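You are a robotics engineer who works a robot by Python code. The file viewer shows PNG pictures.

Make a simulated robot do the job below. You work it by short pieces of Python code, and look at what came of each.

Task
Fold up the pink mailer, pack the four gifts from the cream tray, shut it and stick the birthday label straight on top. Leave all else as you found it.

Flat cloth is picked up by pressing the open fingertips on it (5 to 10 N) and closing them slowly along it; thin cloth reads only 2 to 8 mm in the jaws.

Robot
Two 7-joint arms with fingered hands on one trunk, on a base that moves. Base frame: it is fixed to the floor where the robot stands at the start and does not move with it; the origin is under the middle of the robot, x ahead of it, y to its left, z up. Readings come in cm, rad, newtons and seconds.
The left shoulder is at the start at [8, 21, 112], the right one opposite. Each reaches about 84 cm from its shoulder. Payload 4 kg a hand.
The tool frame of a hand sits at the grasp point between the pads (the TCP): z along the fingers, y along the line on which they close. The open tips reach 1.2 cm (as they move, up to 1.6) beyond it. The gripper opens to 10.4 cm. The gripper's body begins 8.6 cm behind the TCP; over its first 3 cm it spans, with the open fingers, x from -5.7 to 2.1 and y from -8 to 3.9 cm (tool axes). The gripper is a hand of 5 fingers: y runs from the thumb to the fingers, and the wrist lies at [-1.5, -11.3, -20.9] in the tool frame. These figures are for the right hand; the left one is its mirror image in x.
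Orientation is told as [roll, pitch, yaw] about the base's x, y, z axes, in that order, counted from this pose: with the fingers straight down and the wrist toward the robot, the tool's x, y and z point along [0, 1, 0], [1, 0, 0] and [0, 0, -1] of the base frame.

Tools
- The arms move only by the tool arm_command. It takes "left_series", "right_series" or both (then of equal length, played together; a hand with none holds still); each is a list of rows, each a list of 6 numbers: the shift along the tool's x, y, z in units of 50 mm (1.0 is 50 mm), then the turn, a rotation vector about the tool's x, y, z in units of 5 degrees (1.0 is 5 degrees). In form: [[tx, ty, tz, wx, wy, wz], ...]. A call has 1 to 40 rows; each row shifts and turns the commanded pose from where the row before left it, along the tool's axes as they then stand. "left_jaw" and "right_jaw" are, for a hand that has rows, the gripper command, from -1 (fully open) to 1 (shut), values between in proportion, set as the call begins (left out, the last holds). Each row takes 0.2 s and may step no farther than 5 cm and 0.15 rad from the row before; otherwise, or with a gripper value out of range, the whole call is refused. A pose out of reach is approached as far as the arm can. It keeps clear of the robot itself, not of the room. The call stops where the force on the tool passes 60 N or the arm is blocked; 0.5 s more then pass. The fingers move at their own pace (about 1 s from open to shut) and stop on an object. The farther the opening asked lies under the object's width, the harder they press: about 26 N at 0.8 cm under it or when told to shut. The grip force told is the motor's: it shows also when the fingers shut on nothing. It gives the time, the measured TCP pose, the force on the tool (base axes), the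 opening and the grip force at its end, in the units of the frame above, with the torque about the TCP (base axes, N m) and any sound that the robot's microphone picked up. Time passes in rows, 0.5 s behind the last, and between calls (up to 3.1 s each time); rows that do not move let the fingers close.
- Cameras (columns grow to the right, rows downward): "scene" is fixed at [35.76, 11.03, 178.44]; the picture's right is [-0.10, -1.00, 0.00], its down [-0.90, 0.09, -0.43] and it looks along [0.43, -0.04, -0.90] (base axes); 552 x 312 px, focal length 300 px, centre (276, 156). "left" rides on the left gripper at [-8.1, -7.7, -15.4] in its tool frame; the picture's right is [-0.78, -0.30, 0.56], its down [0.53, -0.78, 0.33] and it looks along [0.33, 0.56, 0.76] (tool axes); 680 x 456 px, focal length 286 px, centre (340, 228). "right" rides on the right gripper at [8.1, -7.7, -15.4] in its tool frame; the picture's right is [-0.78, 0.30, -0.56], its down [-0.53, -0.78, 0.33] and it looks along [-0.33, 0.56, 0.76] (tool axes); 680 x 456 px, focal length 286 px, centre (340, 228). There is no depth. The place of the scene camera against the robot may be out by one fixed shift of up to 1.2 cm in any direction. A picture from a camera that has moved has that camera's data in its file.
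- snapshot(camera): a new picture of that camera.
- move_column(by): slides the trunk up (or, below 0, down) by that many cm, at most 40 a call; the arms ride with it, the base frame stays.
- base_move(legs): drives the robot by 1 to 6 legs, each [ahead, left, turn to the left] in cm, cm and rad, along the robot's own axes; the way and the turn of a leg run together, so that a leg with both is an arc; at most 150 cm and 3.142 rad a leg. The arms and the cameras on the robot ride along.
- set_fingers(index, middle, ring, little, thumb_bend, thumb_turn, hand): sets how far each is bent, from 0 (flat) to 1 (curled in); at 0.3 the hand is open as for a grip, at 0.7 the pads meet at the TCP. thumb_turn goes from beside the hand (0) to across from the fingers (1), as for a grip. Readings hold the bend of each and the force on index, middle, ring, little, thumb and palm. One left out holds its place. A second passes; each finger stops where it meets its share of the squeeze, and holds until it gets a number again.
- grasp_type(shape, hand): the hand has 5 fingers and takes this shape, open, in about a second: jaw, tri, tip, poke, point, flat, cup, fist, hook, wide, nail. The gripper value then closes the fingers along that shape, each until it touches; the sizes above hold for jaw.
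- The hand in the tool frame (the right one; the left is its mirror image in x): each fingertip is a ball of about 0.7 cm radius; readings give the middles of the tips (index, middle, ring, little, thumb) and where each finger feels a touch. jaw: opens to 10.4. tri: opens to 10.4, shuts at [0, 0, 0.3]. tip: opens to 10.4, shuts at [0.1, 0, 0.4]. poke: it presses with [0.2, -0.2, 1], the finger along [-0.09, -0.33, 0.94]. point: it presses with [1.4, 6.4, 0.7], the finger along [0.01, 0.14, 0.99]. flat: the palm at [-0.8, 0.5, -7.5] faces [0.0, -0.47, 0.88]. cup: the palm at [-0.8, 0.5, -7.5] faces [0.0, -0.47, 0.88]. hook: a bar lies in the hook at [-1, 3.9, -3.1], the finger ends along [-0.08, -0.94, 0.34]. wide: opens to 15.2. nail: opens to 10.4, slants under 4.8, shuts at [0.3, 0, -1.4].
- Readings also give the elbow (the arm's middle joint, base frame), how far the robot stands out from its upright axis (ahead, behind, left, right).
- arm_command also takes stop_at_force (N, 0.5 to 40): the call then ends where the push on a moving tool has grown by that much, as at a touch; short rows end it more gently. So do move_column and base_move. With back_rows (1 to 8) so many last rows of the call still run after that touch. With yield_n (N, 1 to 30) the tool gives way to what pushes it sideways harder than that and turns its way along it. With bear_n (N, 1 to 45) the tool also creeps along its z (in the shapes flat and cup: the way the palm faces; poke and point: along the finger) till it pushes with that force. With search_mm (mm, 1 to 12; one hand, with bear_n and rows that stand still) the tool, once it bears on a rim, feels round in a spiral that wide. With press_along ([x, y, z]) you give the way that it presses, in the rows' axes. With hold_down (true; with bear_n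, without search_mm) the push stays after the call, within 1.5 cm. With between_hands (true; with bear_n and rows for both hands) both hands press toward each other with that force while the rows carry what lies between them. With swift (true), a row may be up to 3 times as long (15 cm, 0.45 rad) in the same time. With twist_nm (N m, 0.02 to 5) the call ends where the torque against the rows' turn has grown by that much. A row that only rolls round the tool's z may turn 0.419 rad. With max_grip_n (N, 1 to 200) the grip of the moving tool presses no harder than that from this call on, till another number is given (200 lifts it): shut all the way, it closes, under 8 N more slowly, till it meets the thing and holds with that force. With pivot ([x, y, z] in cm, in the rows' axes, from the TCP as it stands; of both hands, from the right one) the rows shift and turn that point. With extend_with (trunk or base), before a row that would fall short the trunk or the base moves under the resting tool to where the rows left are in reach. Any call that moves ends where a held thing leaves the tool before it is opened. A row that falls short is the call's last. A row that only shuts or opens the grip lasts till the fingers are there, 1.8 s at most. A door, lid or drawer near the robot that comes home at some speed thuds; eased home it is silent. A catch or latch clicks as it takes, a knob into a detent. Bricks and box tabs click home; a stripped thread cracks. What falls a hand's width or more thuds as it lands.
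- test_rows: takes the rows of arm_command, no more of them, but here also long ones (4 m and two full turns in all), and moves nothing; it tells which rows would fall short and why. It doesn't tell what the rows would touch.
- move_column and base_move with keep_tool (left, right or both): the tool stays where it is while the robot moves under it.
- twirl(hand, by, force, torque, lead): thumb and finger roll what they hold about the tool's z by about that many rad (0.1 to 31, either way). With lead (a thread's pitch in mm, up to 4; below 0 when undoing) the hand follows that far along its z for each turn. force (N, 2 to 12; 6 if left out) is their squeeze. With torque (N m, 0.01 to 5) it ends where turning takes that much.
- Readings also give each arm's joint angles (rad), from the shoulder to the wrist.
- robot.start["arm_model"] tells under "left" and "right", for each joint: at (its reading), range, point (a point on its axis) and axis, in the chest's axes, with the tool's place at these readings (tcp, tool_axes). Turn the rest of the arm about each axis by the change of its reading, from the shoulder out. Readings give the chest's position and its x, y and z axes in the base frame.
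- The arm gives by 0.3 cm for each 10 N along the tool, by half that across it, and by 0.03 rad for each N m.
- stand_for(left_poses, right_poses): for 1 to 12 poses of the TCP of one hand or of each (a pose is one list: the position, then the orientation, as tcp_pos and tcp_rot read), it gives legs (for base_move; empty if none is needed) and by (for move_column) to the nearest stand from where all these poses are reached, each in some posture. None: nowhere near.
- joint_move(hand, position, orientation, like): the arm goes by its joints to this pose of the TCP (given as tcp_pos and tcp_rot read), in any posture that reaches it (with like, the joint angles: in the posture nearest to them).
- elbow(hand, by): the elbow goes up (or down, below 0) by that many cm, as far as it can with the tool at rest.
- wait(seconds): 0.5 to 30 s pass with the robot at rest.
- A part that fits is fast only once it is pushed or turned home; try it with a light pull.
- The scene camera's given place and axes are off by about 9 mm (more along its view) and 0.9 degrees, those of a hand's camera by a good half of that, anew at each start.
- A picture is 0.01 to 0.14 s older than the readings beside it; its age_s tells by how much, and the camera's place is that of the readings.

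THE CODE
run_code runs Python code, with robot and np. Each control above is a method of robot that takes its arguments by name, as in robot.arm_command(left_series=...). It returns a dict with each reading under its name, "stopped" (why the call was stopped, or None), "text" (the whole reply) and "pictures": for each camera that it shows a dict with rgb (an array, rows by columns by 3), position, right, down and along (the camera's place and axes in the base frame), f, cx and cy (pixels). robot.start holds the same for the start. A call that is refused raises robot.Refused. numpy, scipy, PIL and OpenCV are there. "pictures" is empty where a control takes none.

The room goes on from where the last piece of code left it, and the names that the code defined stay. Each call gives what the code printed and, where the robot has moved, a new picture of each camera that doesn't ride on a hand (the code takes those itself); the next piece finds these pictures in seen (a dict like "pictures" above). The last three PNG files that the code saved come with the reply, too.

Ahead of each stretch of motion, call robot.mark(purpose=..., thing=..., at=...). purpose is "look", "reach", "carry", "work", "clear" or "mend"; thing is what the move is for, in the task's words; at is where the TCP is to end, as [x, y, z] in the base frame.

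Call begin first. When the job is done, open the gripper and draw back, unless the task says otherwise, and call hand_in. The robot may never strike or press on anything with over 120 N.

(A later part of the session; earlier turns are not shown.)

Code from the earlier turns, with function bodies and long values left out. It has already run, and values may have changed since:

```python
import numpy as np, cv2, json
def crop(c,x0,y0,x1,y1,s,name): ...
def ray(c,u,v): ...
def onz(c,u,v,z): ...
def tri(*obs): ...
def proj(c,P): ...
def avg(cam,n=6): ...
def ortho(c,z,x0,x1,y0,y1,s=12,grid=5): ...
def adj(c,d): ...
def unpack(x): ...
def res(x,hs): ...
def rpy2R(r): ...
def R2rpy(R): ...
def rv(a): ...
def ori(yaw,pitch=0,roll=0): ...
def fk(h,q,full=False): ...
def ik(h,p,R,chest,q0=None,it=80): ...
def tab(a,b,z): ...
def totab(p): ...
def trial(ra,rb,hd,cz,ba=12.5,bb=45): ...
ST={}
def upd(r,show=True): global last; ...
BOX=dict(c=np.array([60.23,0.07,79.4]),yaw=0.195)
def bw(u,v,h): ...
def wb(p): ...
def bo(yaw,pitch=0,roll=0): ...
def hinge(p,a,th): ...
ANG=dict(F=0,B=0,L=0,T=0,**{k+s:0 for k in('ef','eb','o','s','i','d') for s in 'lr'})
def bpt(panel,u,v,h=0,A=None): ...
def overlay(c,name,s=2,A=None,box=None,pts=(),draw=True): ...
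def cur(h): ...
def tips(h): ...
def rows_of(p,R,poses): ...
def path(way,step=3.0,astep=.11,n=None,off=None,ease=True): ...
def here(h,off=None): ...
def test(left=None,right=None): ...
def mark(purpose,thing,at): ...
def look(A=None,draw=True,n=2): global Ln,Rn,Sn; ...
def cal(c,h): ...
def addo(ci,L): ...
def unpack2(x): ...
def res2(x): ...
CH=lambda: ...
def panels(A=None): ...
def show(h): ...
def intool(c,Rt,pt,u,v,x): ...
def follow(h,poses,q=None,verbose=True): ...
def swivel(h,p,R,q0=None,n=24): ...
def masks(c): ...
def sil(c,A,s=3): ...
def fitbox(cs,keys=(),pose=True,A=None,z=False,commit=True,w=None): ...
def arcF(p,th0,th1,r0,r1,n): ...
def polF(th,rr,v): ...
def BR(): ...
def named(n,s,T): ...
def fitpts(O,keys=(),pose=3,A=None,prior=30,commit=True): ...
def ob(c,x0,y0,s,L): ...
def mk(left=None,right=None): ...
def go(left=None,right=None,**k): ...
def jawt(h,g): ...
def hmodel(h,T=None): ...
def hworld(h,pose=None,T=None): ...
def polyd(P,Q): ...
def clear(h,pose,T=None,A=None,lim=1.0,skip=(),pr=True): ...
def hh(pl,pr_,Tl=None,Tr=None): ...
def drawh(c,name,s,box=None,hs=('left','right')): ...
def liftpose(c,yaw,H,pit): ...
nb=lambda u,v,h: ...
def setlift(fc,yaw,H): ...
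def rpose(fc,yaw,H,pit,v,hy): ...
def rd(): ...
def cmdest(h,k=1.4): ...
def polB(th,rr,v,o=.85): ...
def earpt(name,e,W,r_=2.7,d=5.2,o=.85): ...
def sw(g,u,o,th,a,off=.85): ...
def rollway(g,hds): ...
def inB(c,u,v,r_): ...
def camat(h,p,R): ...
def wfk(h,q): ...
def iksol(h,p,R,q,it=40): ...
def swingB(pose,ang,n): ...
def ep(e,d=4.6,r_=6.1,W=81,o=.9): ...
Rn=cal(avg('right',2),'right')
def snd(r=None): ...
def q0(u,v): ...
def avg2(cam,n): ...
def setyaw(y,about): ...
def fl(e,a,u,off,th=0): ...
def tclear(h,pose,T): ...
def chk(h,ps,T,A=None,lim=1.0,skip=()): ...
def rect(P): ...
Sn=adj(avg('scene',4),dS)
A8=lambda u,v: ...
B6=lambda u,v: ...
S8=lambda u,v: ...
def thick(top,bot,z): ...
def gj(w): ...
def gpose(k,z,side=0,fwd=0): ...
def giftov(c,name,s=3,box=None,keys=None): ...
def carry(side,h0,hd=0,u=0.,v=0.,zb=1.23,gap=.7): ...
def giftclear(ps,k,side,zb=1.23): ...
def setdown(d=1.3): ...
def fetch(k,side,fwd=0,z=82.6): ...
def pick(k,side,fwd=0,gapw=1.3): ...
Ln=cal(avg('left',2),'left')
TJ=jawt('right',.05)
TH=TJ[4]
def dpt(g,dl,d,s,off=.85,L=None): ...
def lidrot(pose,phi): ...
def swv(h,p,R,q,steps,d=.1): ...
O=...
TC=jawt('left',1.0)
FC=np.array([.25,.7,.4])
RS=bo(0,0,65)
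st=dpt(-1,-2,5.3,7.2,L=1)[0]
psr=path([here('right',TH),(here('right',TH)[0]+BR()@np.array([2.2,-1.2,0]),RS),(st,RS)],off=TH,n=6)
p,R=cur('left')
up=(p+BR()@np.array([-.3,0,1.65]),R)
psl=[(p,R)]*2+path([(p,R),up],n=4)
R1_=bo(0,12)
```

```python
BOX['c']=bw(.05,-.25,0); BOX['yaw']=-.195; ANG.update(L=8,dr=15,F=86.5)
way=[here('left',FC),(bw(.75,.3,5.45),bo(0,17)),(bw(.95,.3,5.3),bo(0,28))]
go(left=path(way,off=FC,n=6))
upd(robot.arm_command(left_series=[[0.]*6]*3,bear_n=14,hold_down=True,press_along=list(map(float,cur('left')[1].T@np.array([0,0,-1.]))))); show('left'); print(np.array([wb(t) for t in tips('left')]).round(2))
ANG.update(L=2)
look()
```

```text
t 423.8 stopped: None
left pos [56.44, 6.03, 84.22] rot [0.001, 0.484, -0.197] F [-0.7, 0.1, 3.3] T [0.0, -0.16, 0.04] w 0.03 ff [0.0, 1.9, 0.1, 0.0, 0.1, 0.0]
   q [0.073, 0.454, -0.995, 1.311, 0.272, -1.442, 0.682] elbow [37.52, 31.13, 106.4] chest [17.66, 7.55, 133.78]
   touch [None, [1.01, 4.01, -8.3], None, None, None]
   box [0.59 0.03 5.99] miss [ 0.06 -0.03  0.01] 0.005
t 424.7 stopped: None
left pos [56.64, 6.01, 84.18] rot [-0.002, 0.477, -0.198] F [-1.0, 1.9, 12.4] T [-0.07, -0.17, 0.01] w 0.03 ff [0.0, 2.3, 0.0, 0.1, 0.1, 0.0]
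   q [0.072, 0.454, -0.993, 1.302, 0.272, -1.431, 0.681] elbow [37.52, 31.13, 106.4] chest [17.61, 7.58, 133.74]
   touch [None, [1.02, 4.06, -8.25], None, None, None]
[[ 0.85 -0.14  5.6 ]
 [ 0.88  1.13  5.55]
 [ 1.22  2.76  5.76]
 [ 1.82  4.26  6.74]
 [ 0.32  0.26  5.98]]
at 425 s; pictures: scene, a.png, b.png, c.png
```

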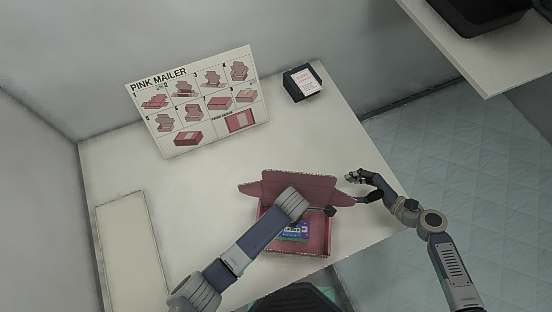

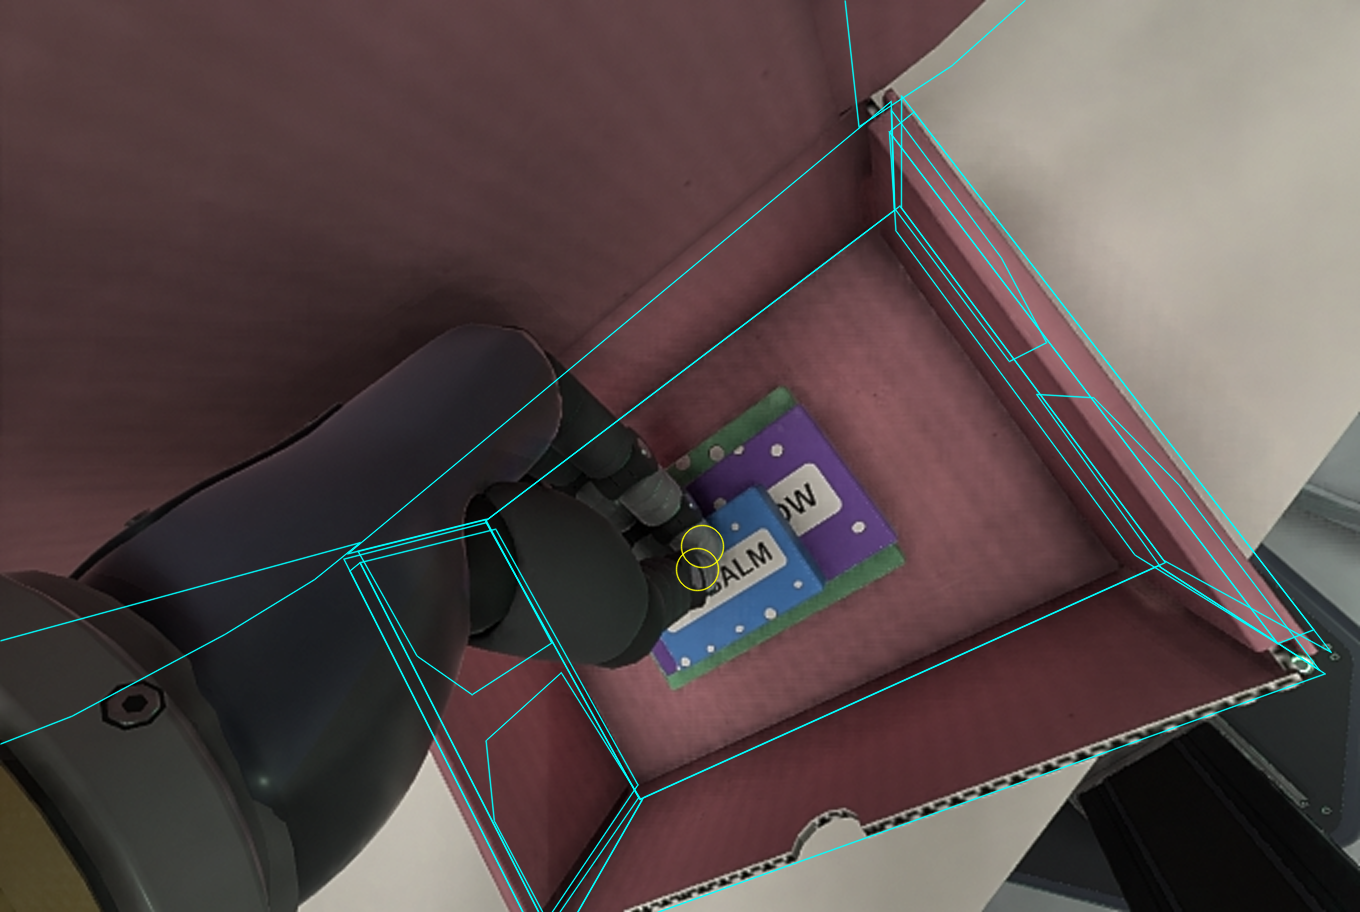

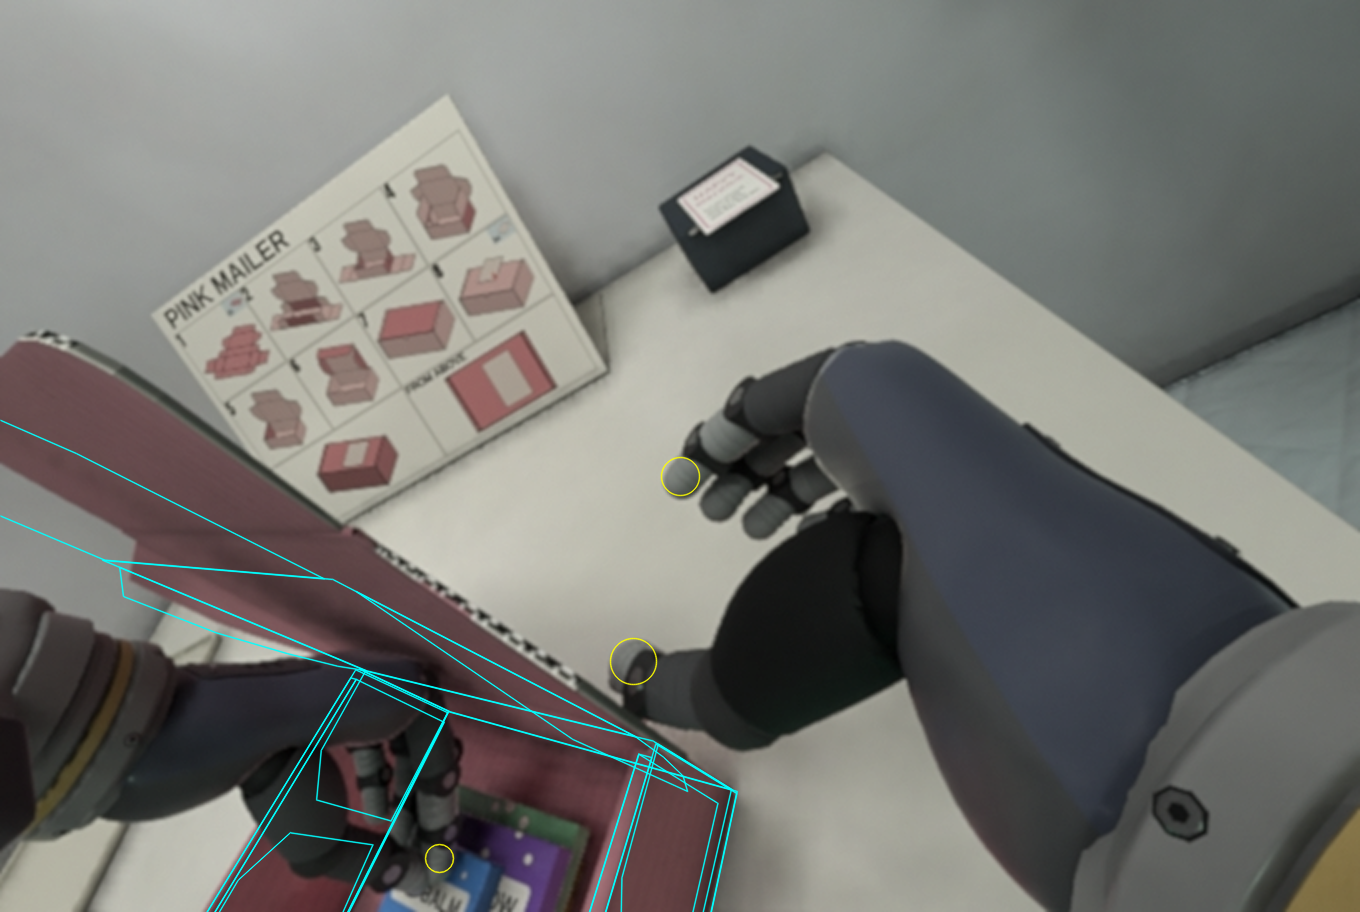

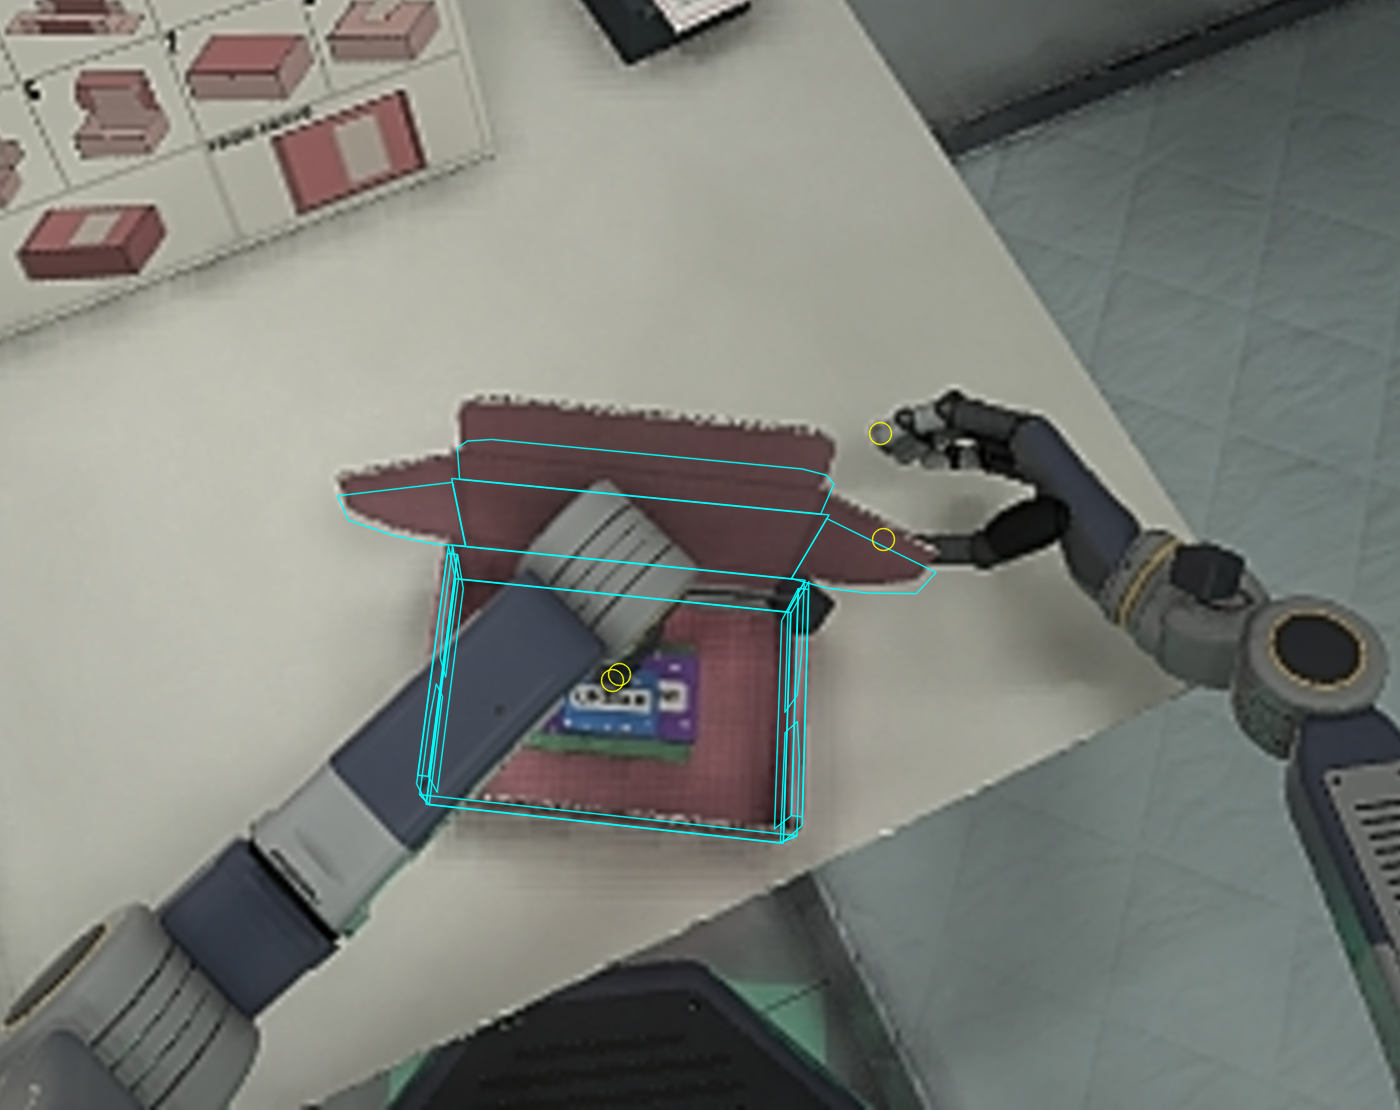

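```python
O=ob(Sn,170,90,5,[('dA',1,336,478),('dA',-1,939,553),('fw',-1,793,833),('tuck',1,457,451),('tuck',-1,829,488),('tb',1,440,545)])+ob(Rn,0,0,2,[('dA',-1,579,690),('tuck',-1,355,530),('dA',1,135,541)])+ob(Ln,0,0,2,[('notch',-1,845,113),('fn',-1,865,832),('fn',1,795,857),('sif',-1,1258,651),('tf',-1,1316,640),('fw',-1,1302,676),('tb',-1,893,90)])
ANG.update(L=-1,B=88)
fitpts(O,keys=('F','B','L','dr','dl'),prior=6)
RS=bo(0,0,65)
SW=[(12,5.4,7.2),(35,5.3,7.2),(55,5.2,7.5),(75,5.0,8.0),(92,4.9,8.5),(108,4.7,9.0),(125,4.6,9.3)]
for k in SW:
    P,A=dpt(-1,*k); pose=(P-RS@TH,RS); print(k,wb(P).round(1),clear('right',pose,TJ,A,1.2,(),False),hh(cur('left'),pose,None,TJ),clear('left',cur('left'),None,A,2.5,('base','L','B'),False))
psw=path([here('right',TH)]+[(dpt(-1,*k)[0],RS) for k in SW[:5]],off=TH,step=1.1)
mark('work','right dust flap of the lid',psw[-1][0])
go(right=psw,stop_at_force=7); show('left'); ANG['dr']=92
look()
```

```text
rms cm 0.53 c [56.09  6.32 78.23] yaw -0.202 tilt deg [0. 0.] {'F': '87+-1', 'B': '87+-2', 'L': '1+-2', 'dr': '17+-2', 'dl': '9+-2'}
  worst [('dA', 1, np.float64(2.81)), ('tf', -1, np.float64(0.49)), ('tb', 1, np.float64(0.45)), ('dA', -1, np.float64(0.4))]
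(12, 5.4, 7.2) [  7.9 -15.9  15. ] [('dr', 'thumb', np.float64(-0.3))] (np.float64(10.5), 'cam', 'thumb') []
(35, 5.3, 7.2) [  5.8 -15.3  15.1] [('dr', 'thumb', np.float64(0.1))] (np.float64(9.2), 'cam', 'thumb') []
(55, 5.2, 7.5) [  4.4 -14.1  15.5] [('dr', 'ttip', np.float64(0.2))] (np.float64(7.7), 'cam', 'thumb') []
(75, 5.0, 8.0) [  3.6 -12.6  16. ] [('dr', 'ttip', np.float64(0.2))] (np.float64(6.1), 'cam', 'thumb') []
(92, 4.9, 8.5) [  3.3 -11.1  16.5] [('L', 'itip', np.float64(0.8)), ('dr', 'ttip', np.float64(0.2))] (np.float64(4.8), 'cam', 'thumb') []
(108, 4.7, 9.0) [ 3.5 -9.8 17. ] [('L', 'itip', np.float64(1.0)), ('dr', 'ttip', np.float64(0.2))] (np.float64(3.6), 'cam', 'thumb') []
(125, 4.6, 9.3) [ 4.  -8.5 17.3] [('dr', 'ttip', np.float64(0.2))] (np.float64(2.8), 'cam', 'thumb') []
t 428.6 stopped: None
right pos [60.16, -6.34, 94.65] rot [1.128, -0.004, -0.202] F [-0.6, -1.0, -1.0] T [-0.04, -0.03, 0.04] w 5.08 ff [0.0, 0.1, 0.0, 0.1, 1.4, 0.0]
   q [-1.086, -0.56, 0.899, 1.623, 1.826, -0.518, -0.262] elbow [15.72, -27.95, 109.03] chest [17.6, 7.55, 133.75]
   touch [None, None, None, None, [0.41, -3.81, 1.21]]
   box [  6.53 -11.58  16.42] miss [-0.08 -0.21 -0.18] 0.008
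left pos [56.6, 5.9, 84.04] rot [-0.003, 0.481, -0.199] F [0.1, 0.2, 12.8] T [-0.05, -0.01, 0.01] w 0.03 ff [0.0, 0.4, 0.0, 0.0, 0.1, 0.1]
   q [0.07, 0.456, -0.99, 1.295, 0.278, -1.428, 0.679] elbow [37.9, 30.88, 106.33] chest [17.6, 7.55, 133.75]
   touch [None, [0.95, 3.98, -8.3], None, None, None]
at 429 s; pictures: scene, a.png, b.png, c.png
```

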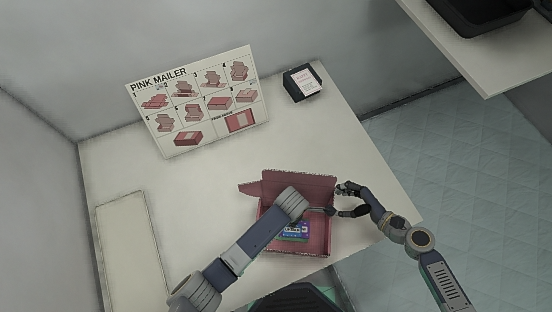

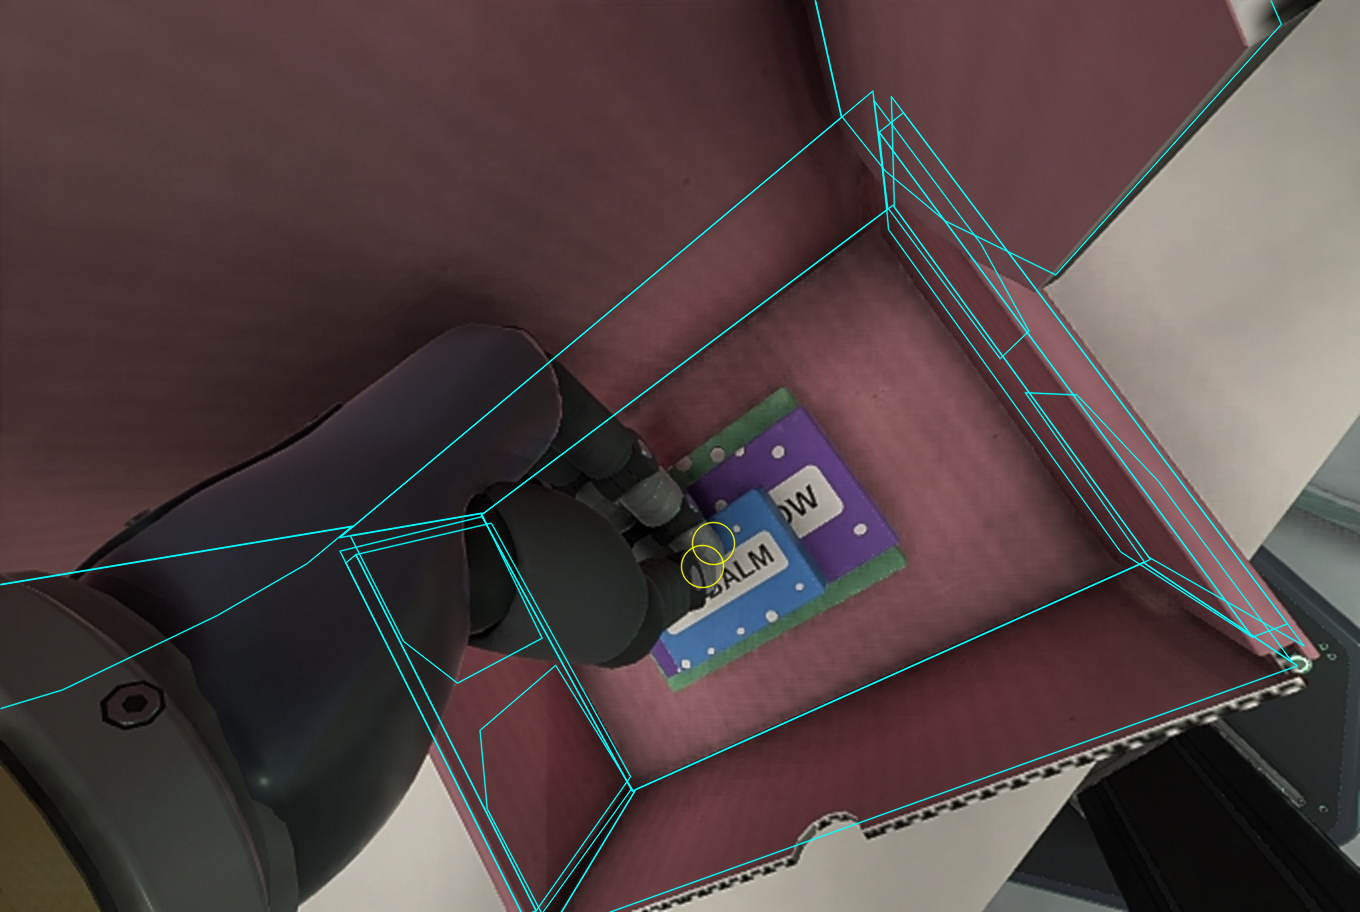

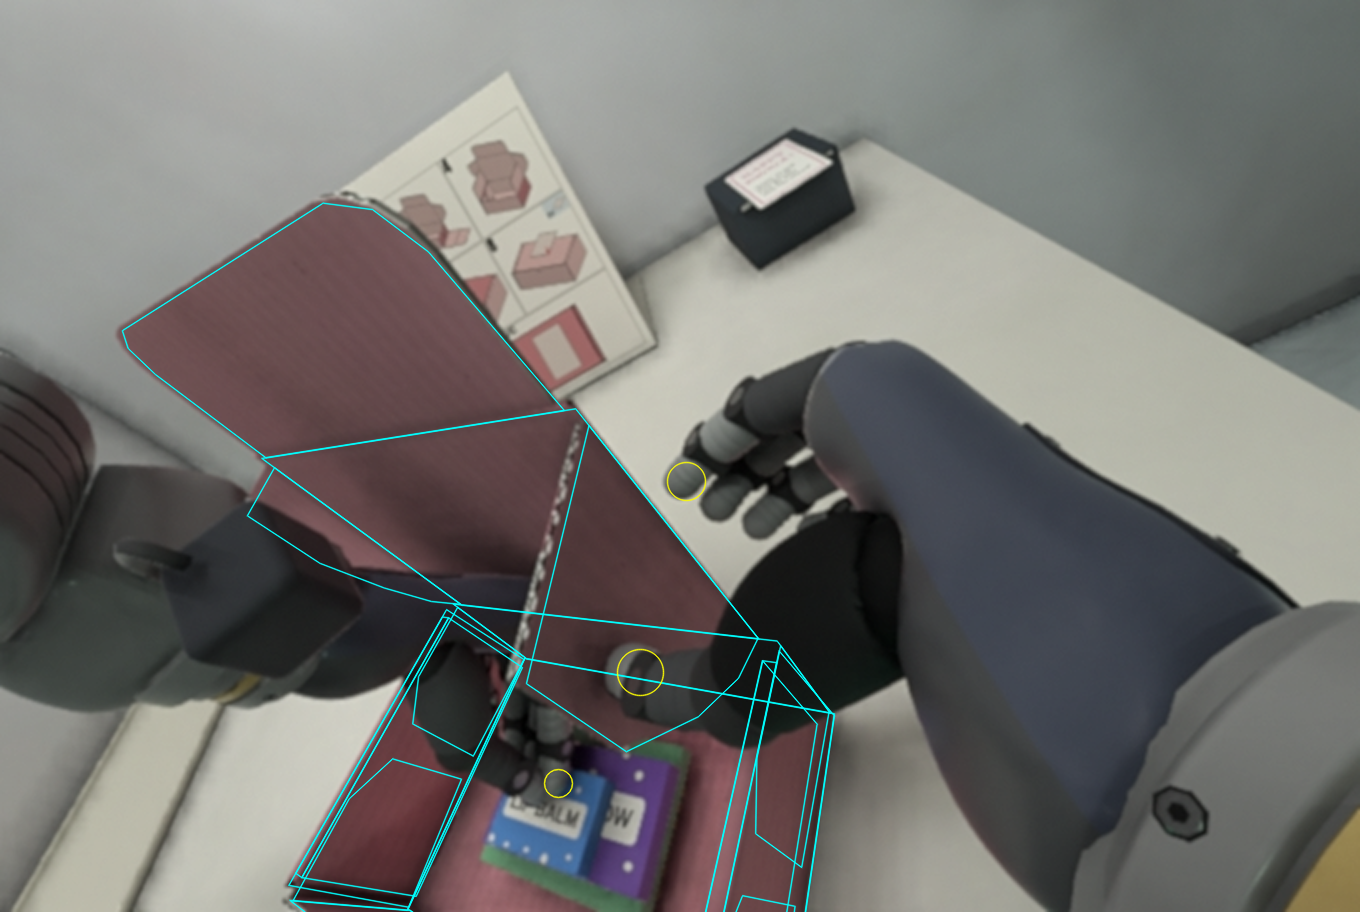

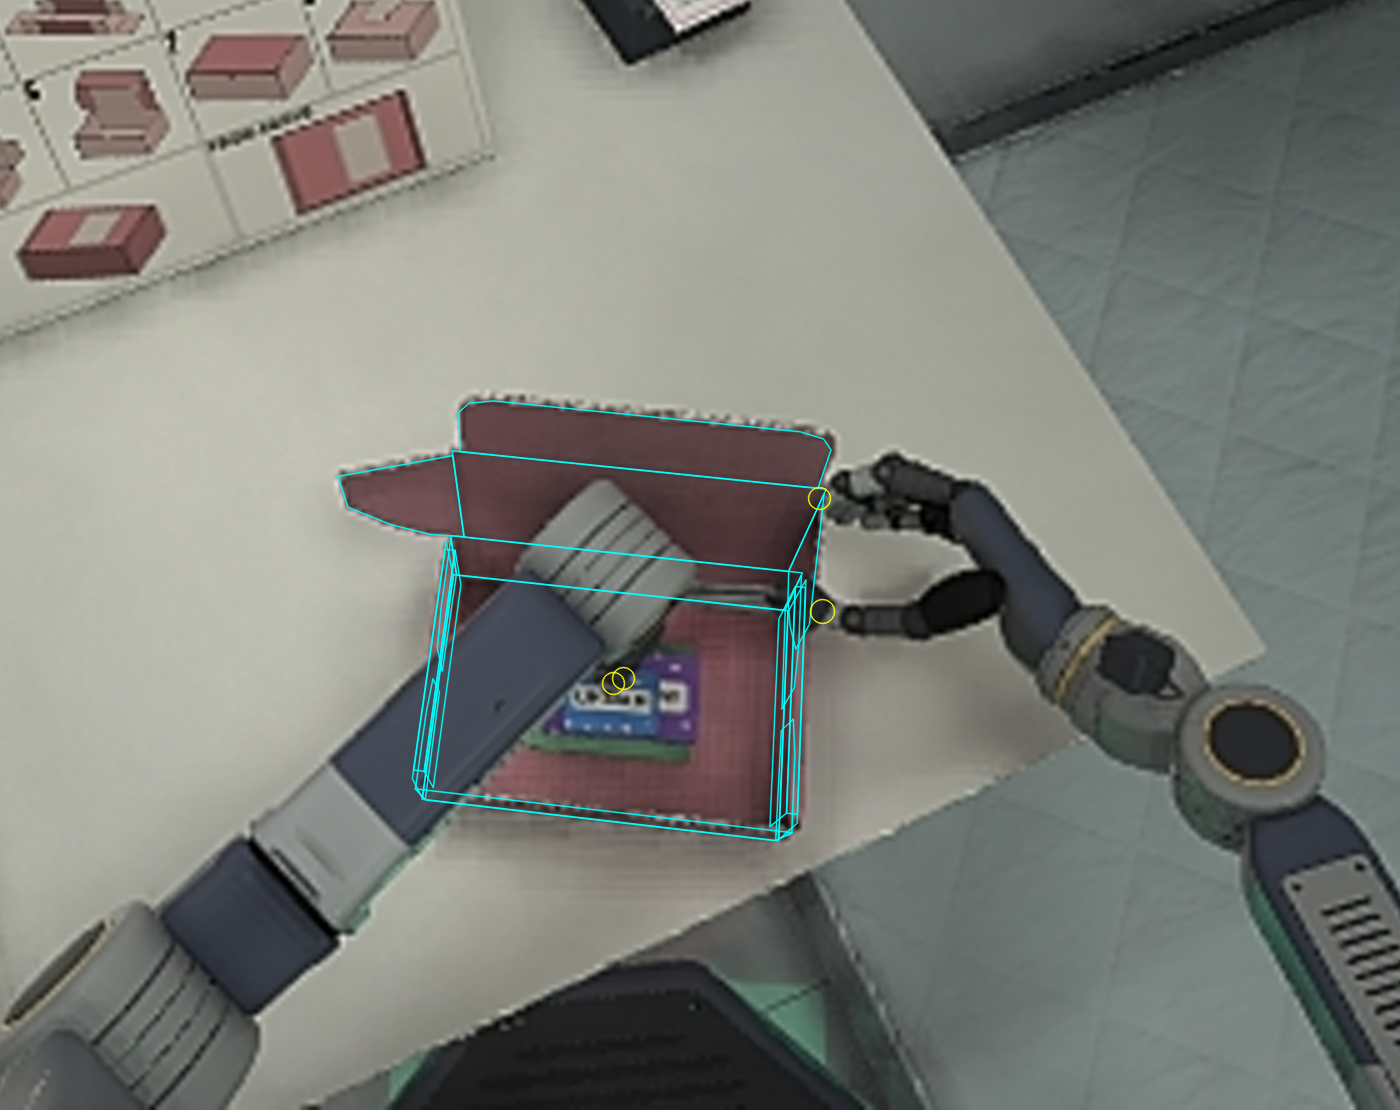

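```python
ANG.update(L=0.5)
psw=path([here('right',TH)]+[(dpt(-1,*k)[0],RS) for k in SW[5:]]+[(dpt(-1,138,4.5,9.5)[0],RS)],off=TH,step=1.0)
for A in({'dr':140},{'dr':160},{'dr':178}): clear('left',cur('left'),None,A,2.5,('base','L','B'))
go(right=psw,stop_at_force=7); show('left'); ANG['dr']=138; print(np.array([wb(t) for t in tips('right')]).round(2))
look()
```

```text
left []
left [('dr', 'palm', np.float64(1.9))]
left [('dr', 'palm', np.float64(2.3))]
t 430.8 stopped: None
right pos [62.09, -2.78, 95.78] rot [1.136, 0.0, -0.203] F [-0.8, -1.2, -1.0] T [-0.03, -0.01, 0.06] w 5.04 ff [0.1, 0.0, 0.0, 0.1, 1.6, 0.1]
   q [-1.236, -0.527, 0.939, 1.644, 1.686, -0.412, -0.079] elbow [18.73, -28.13, 108.63] chest [17.61, 7.56, 133.71]
   touch [None, None, None, None, [0.19, -2.93, 0.65]]
   box [ 7.71 -7.7  17.55] miss [-0.15  0.23 -0.01] 0.002
left pos [56.61, 5.89, 84.02] rot [-0.004, 0.486, -0.199] F [0.8, 0.8, 12.7] T [-0.02, 0.0, -0.01] w 0.03 ff [0.0, 0.0, 0.1, 0.1, 0.1, 0.1]
   q [0.066, 0.459, -0.99, 1.293, 0.281, -1.429, 0.679] elbow [37.62, 30.84, 106.55] chest [17.61, 7.56, 133.71]
[[ 10.91  -7.07  17.94]
 [ 10.89  -7.91  16.37]
 [ 10.98  -8.93  15.05]
 [ 11.14 -10.57  14.16]
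 [  4.37  -7.5   17.51]]
at 431 s; pictures: scene, a.png, b.png, c.png
```

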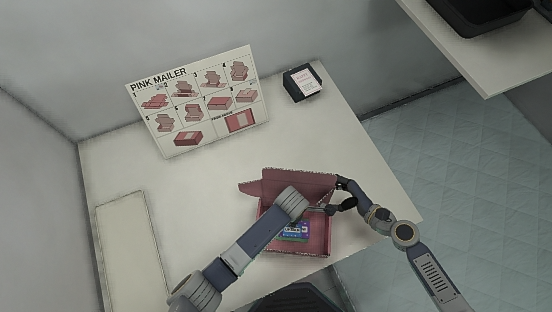

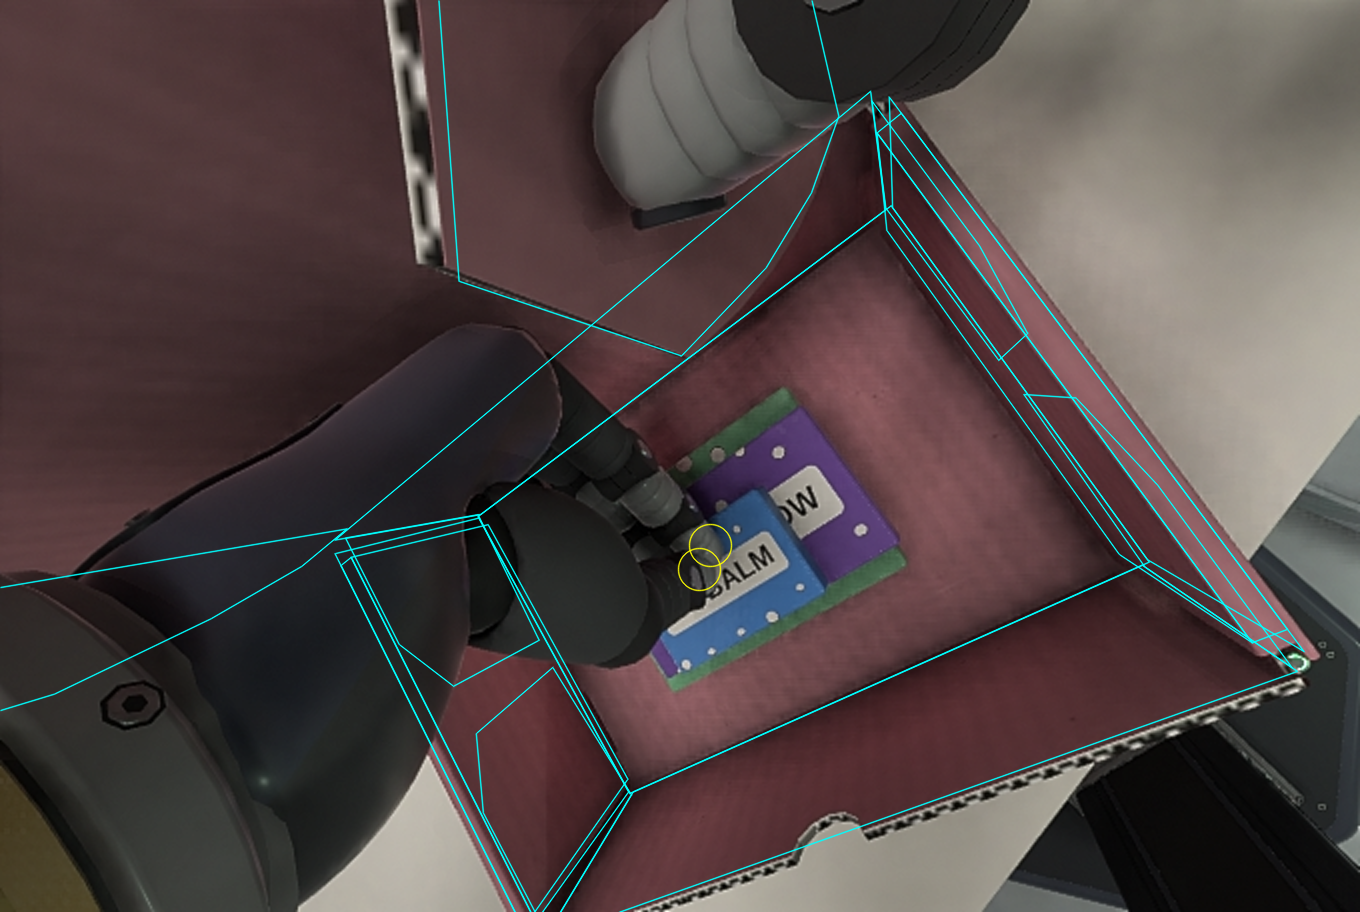

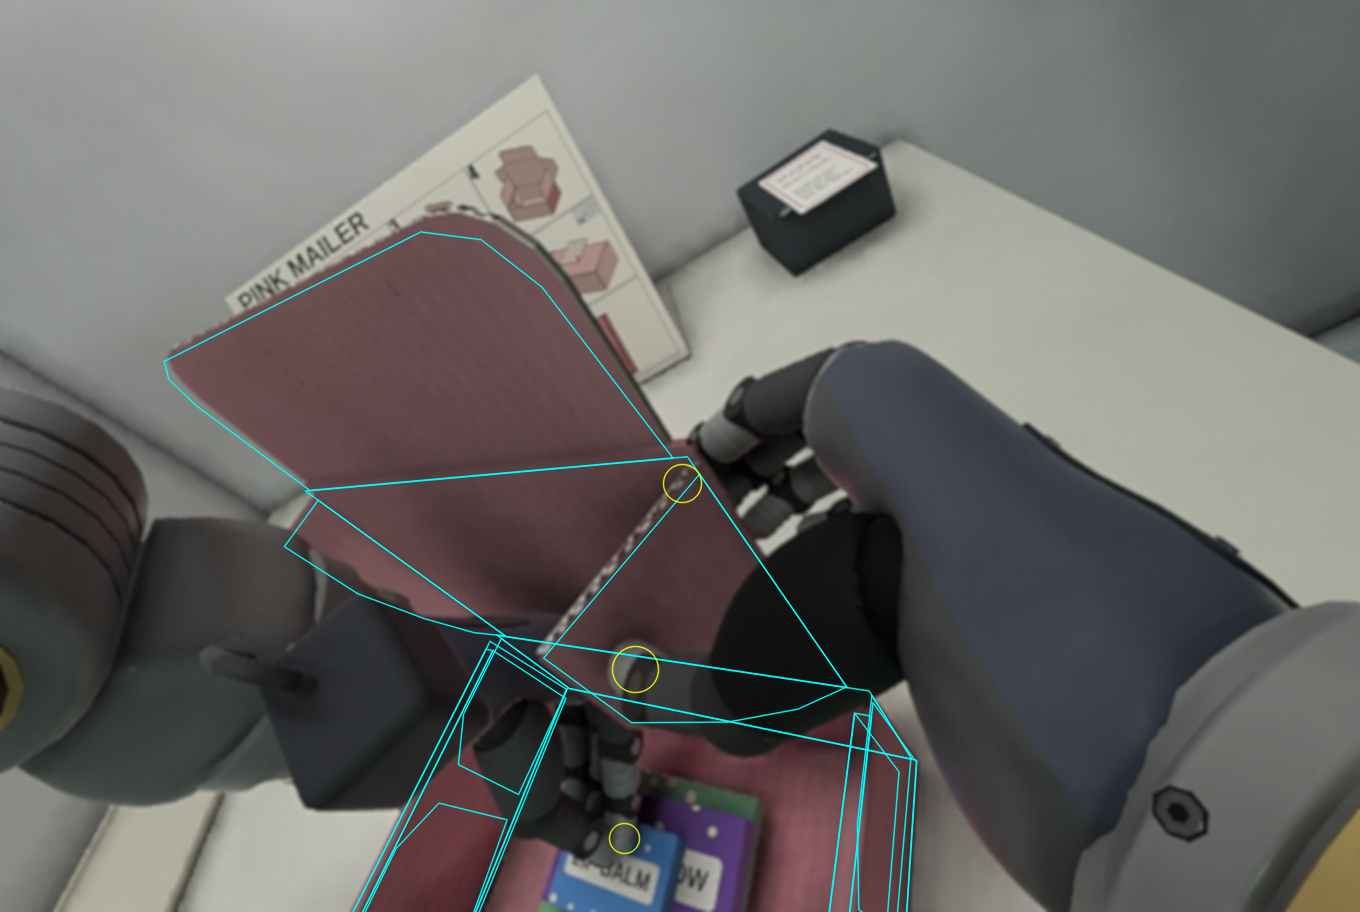

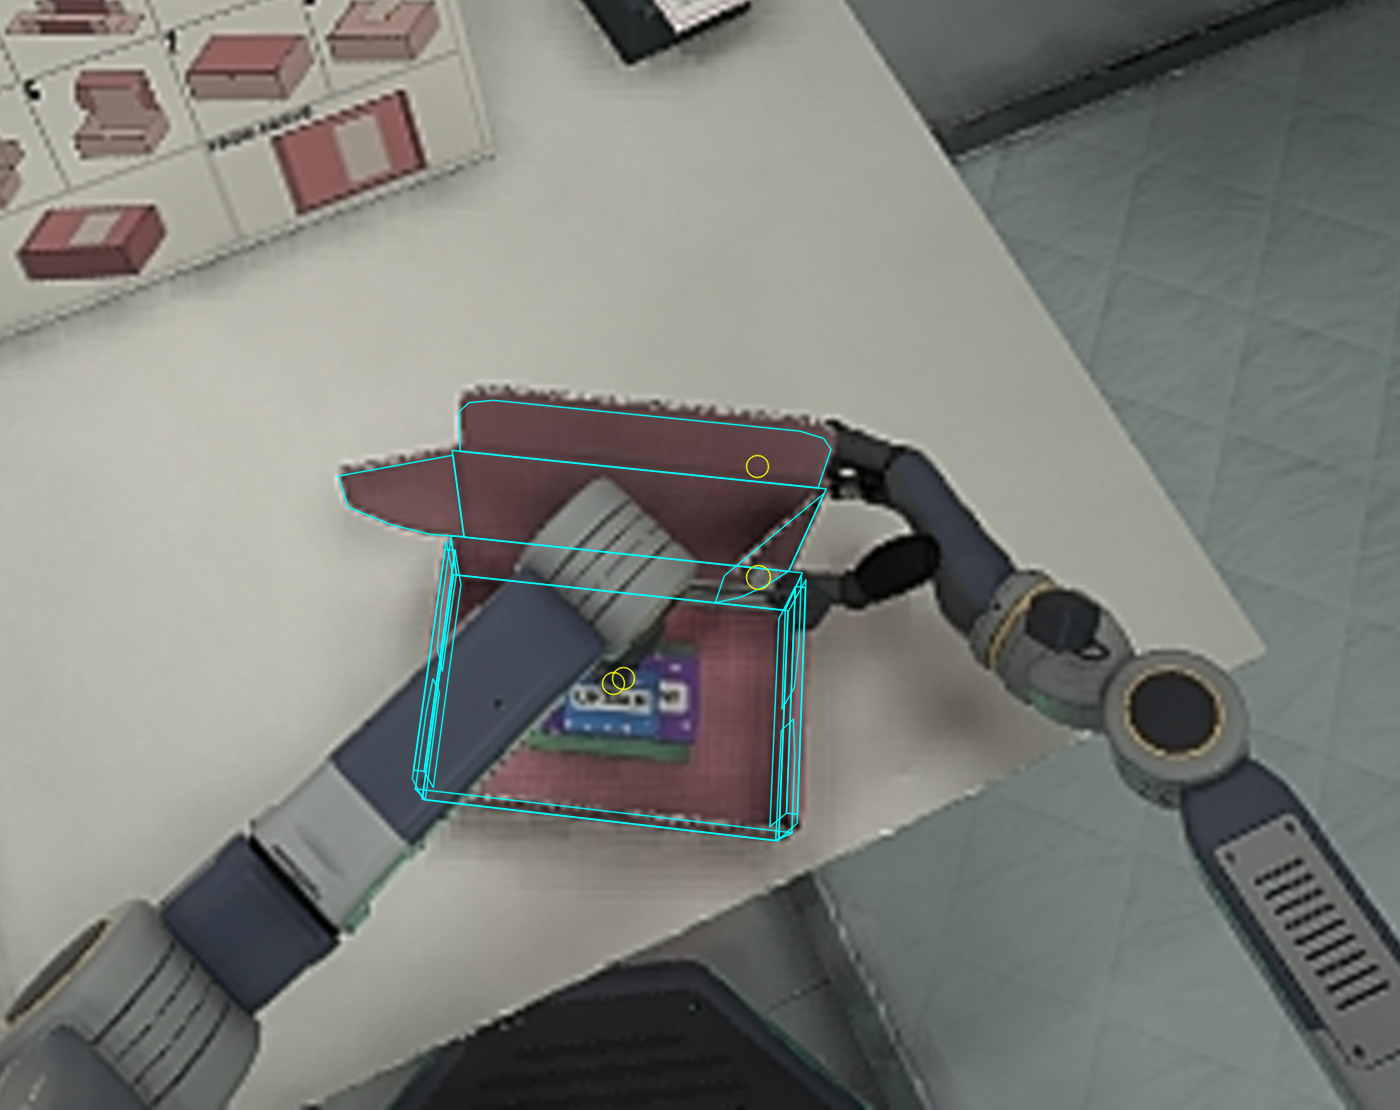

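```python
ps=path([cur('right'),(bw(8.3,-6.6,17.45),RS)],n=4); ps+=[ps[-1]]*3
go(right=ps,right_jaw=1,max_grip_n=20); show('left'); ANG['dr']=176; print(np.array([wb(t) for t in tips('right')]).round(2),ST['right_finger_force']); snd()
look()
```

```text
t 432.7 stopped: None
right pos [62.92, -1.87, 95.57] rot [1.136, 0.0, -0.205] F [1.8, -0.7, -0.3] T [0.0, -0.03, -0.04] w 1.53 ff [2.0, 0.4, 0.8, 0.0, 1.6, 0.0]
   q [-1.285, -0.497, 0.969, 1.625, 1.635, -0.396, -0.035] elbow [19.44, -27.58, 107.96] chest [17.59, 7.57, 133.71]
   touch [[0.57, 0.07, 0.51], [-0.95, 0.02, 0.38], [-2.86, -0.03, 0.0], None, [0.06, -2.58, 0.65]]
   box [ 8.34 -6.65 17.34] miss [ 0.03 -0.05 -0.11] 0.003
left pos [56.63, 5.92, 84.01] rot [-0.006, 0.483, -0.199] F [-2.0, 0.7, 13.4] T [-0.13, -0.14, 0.02] w 0.03 ff [0.0, 3.9, 0.0, 0.0, 0.1, 0.0]
   q [0.066, 0.459, -0.988, 1.292, 0.279, -1.428, 0.679] elbow [37.5, 31.09, 106.59] chest [17.59, 7.57, 133.71]
   touch [None, [1.01, 4.03, -8.31], None, None, None]
[[ 8.9  -5.91 17.68]
 [ 9.02 -6.7  16.21]
 [ 8.99 -7.73 14.72]
 [ 8.83 -9.47 14.04]
 [ 5.11 -6.42 17.23]] 19.5
  SOUND: []
at 433 s; pictures: scene, a.png, b.png, c.png
```

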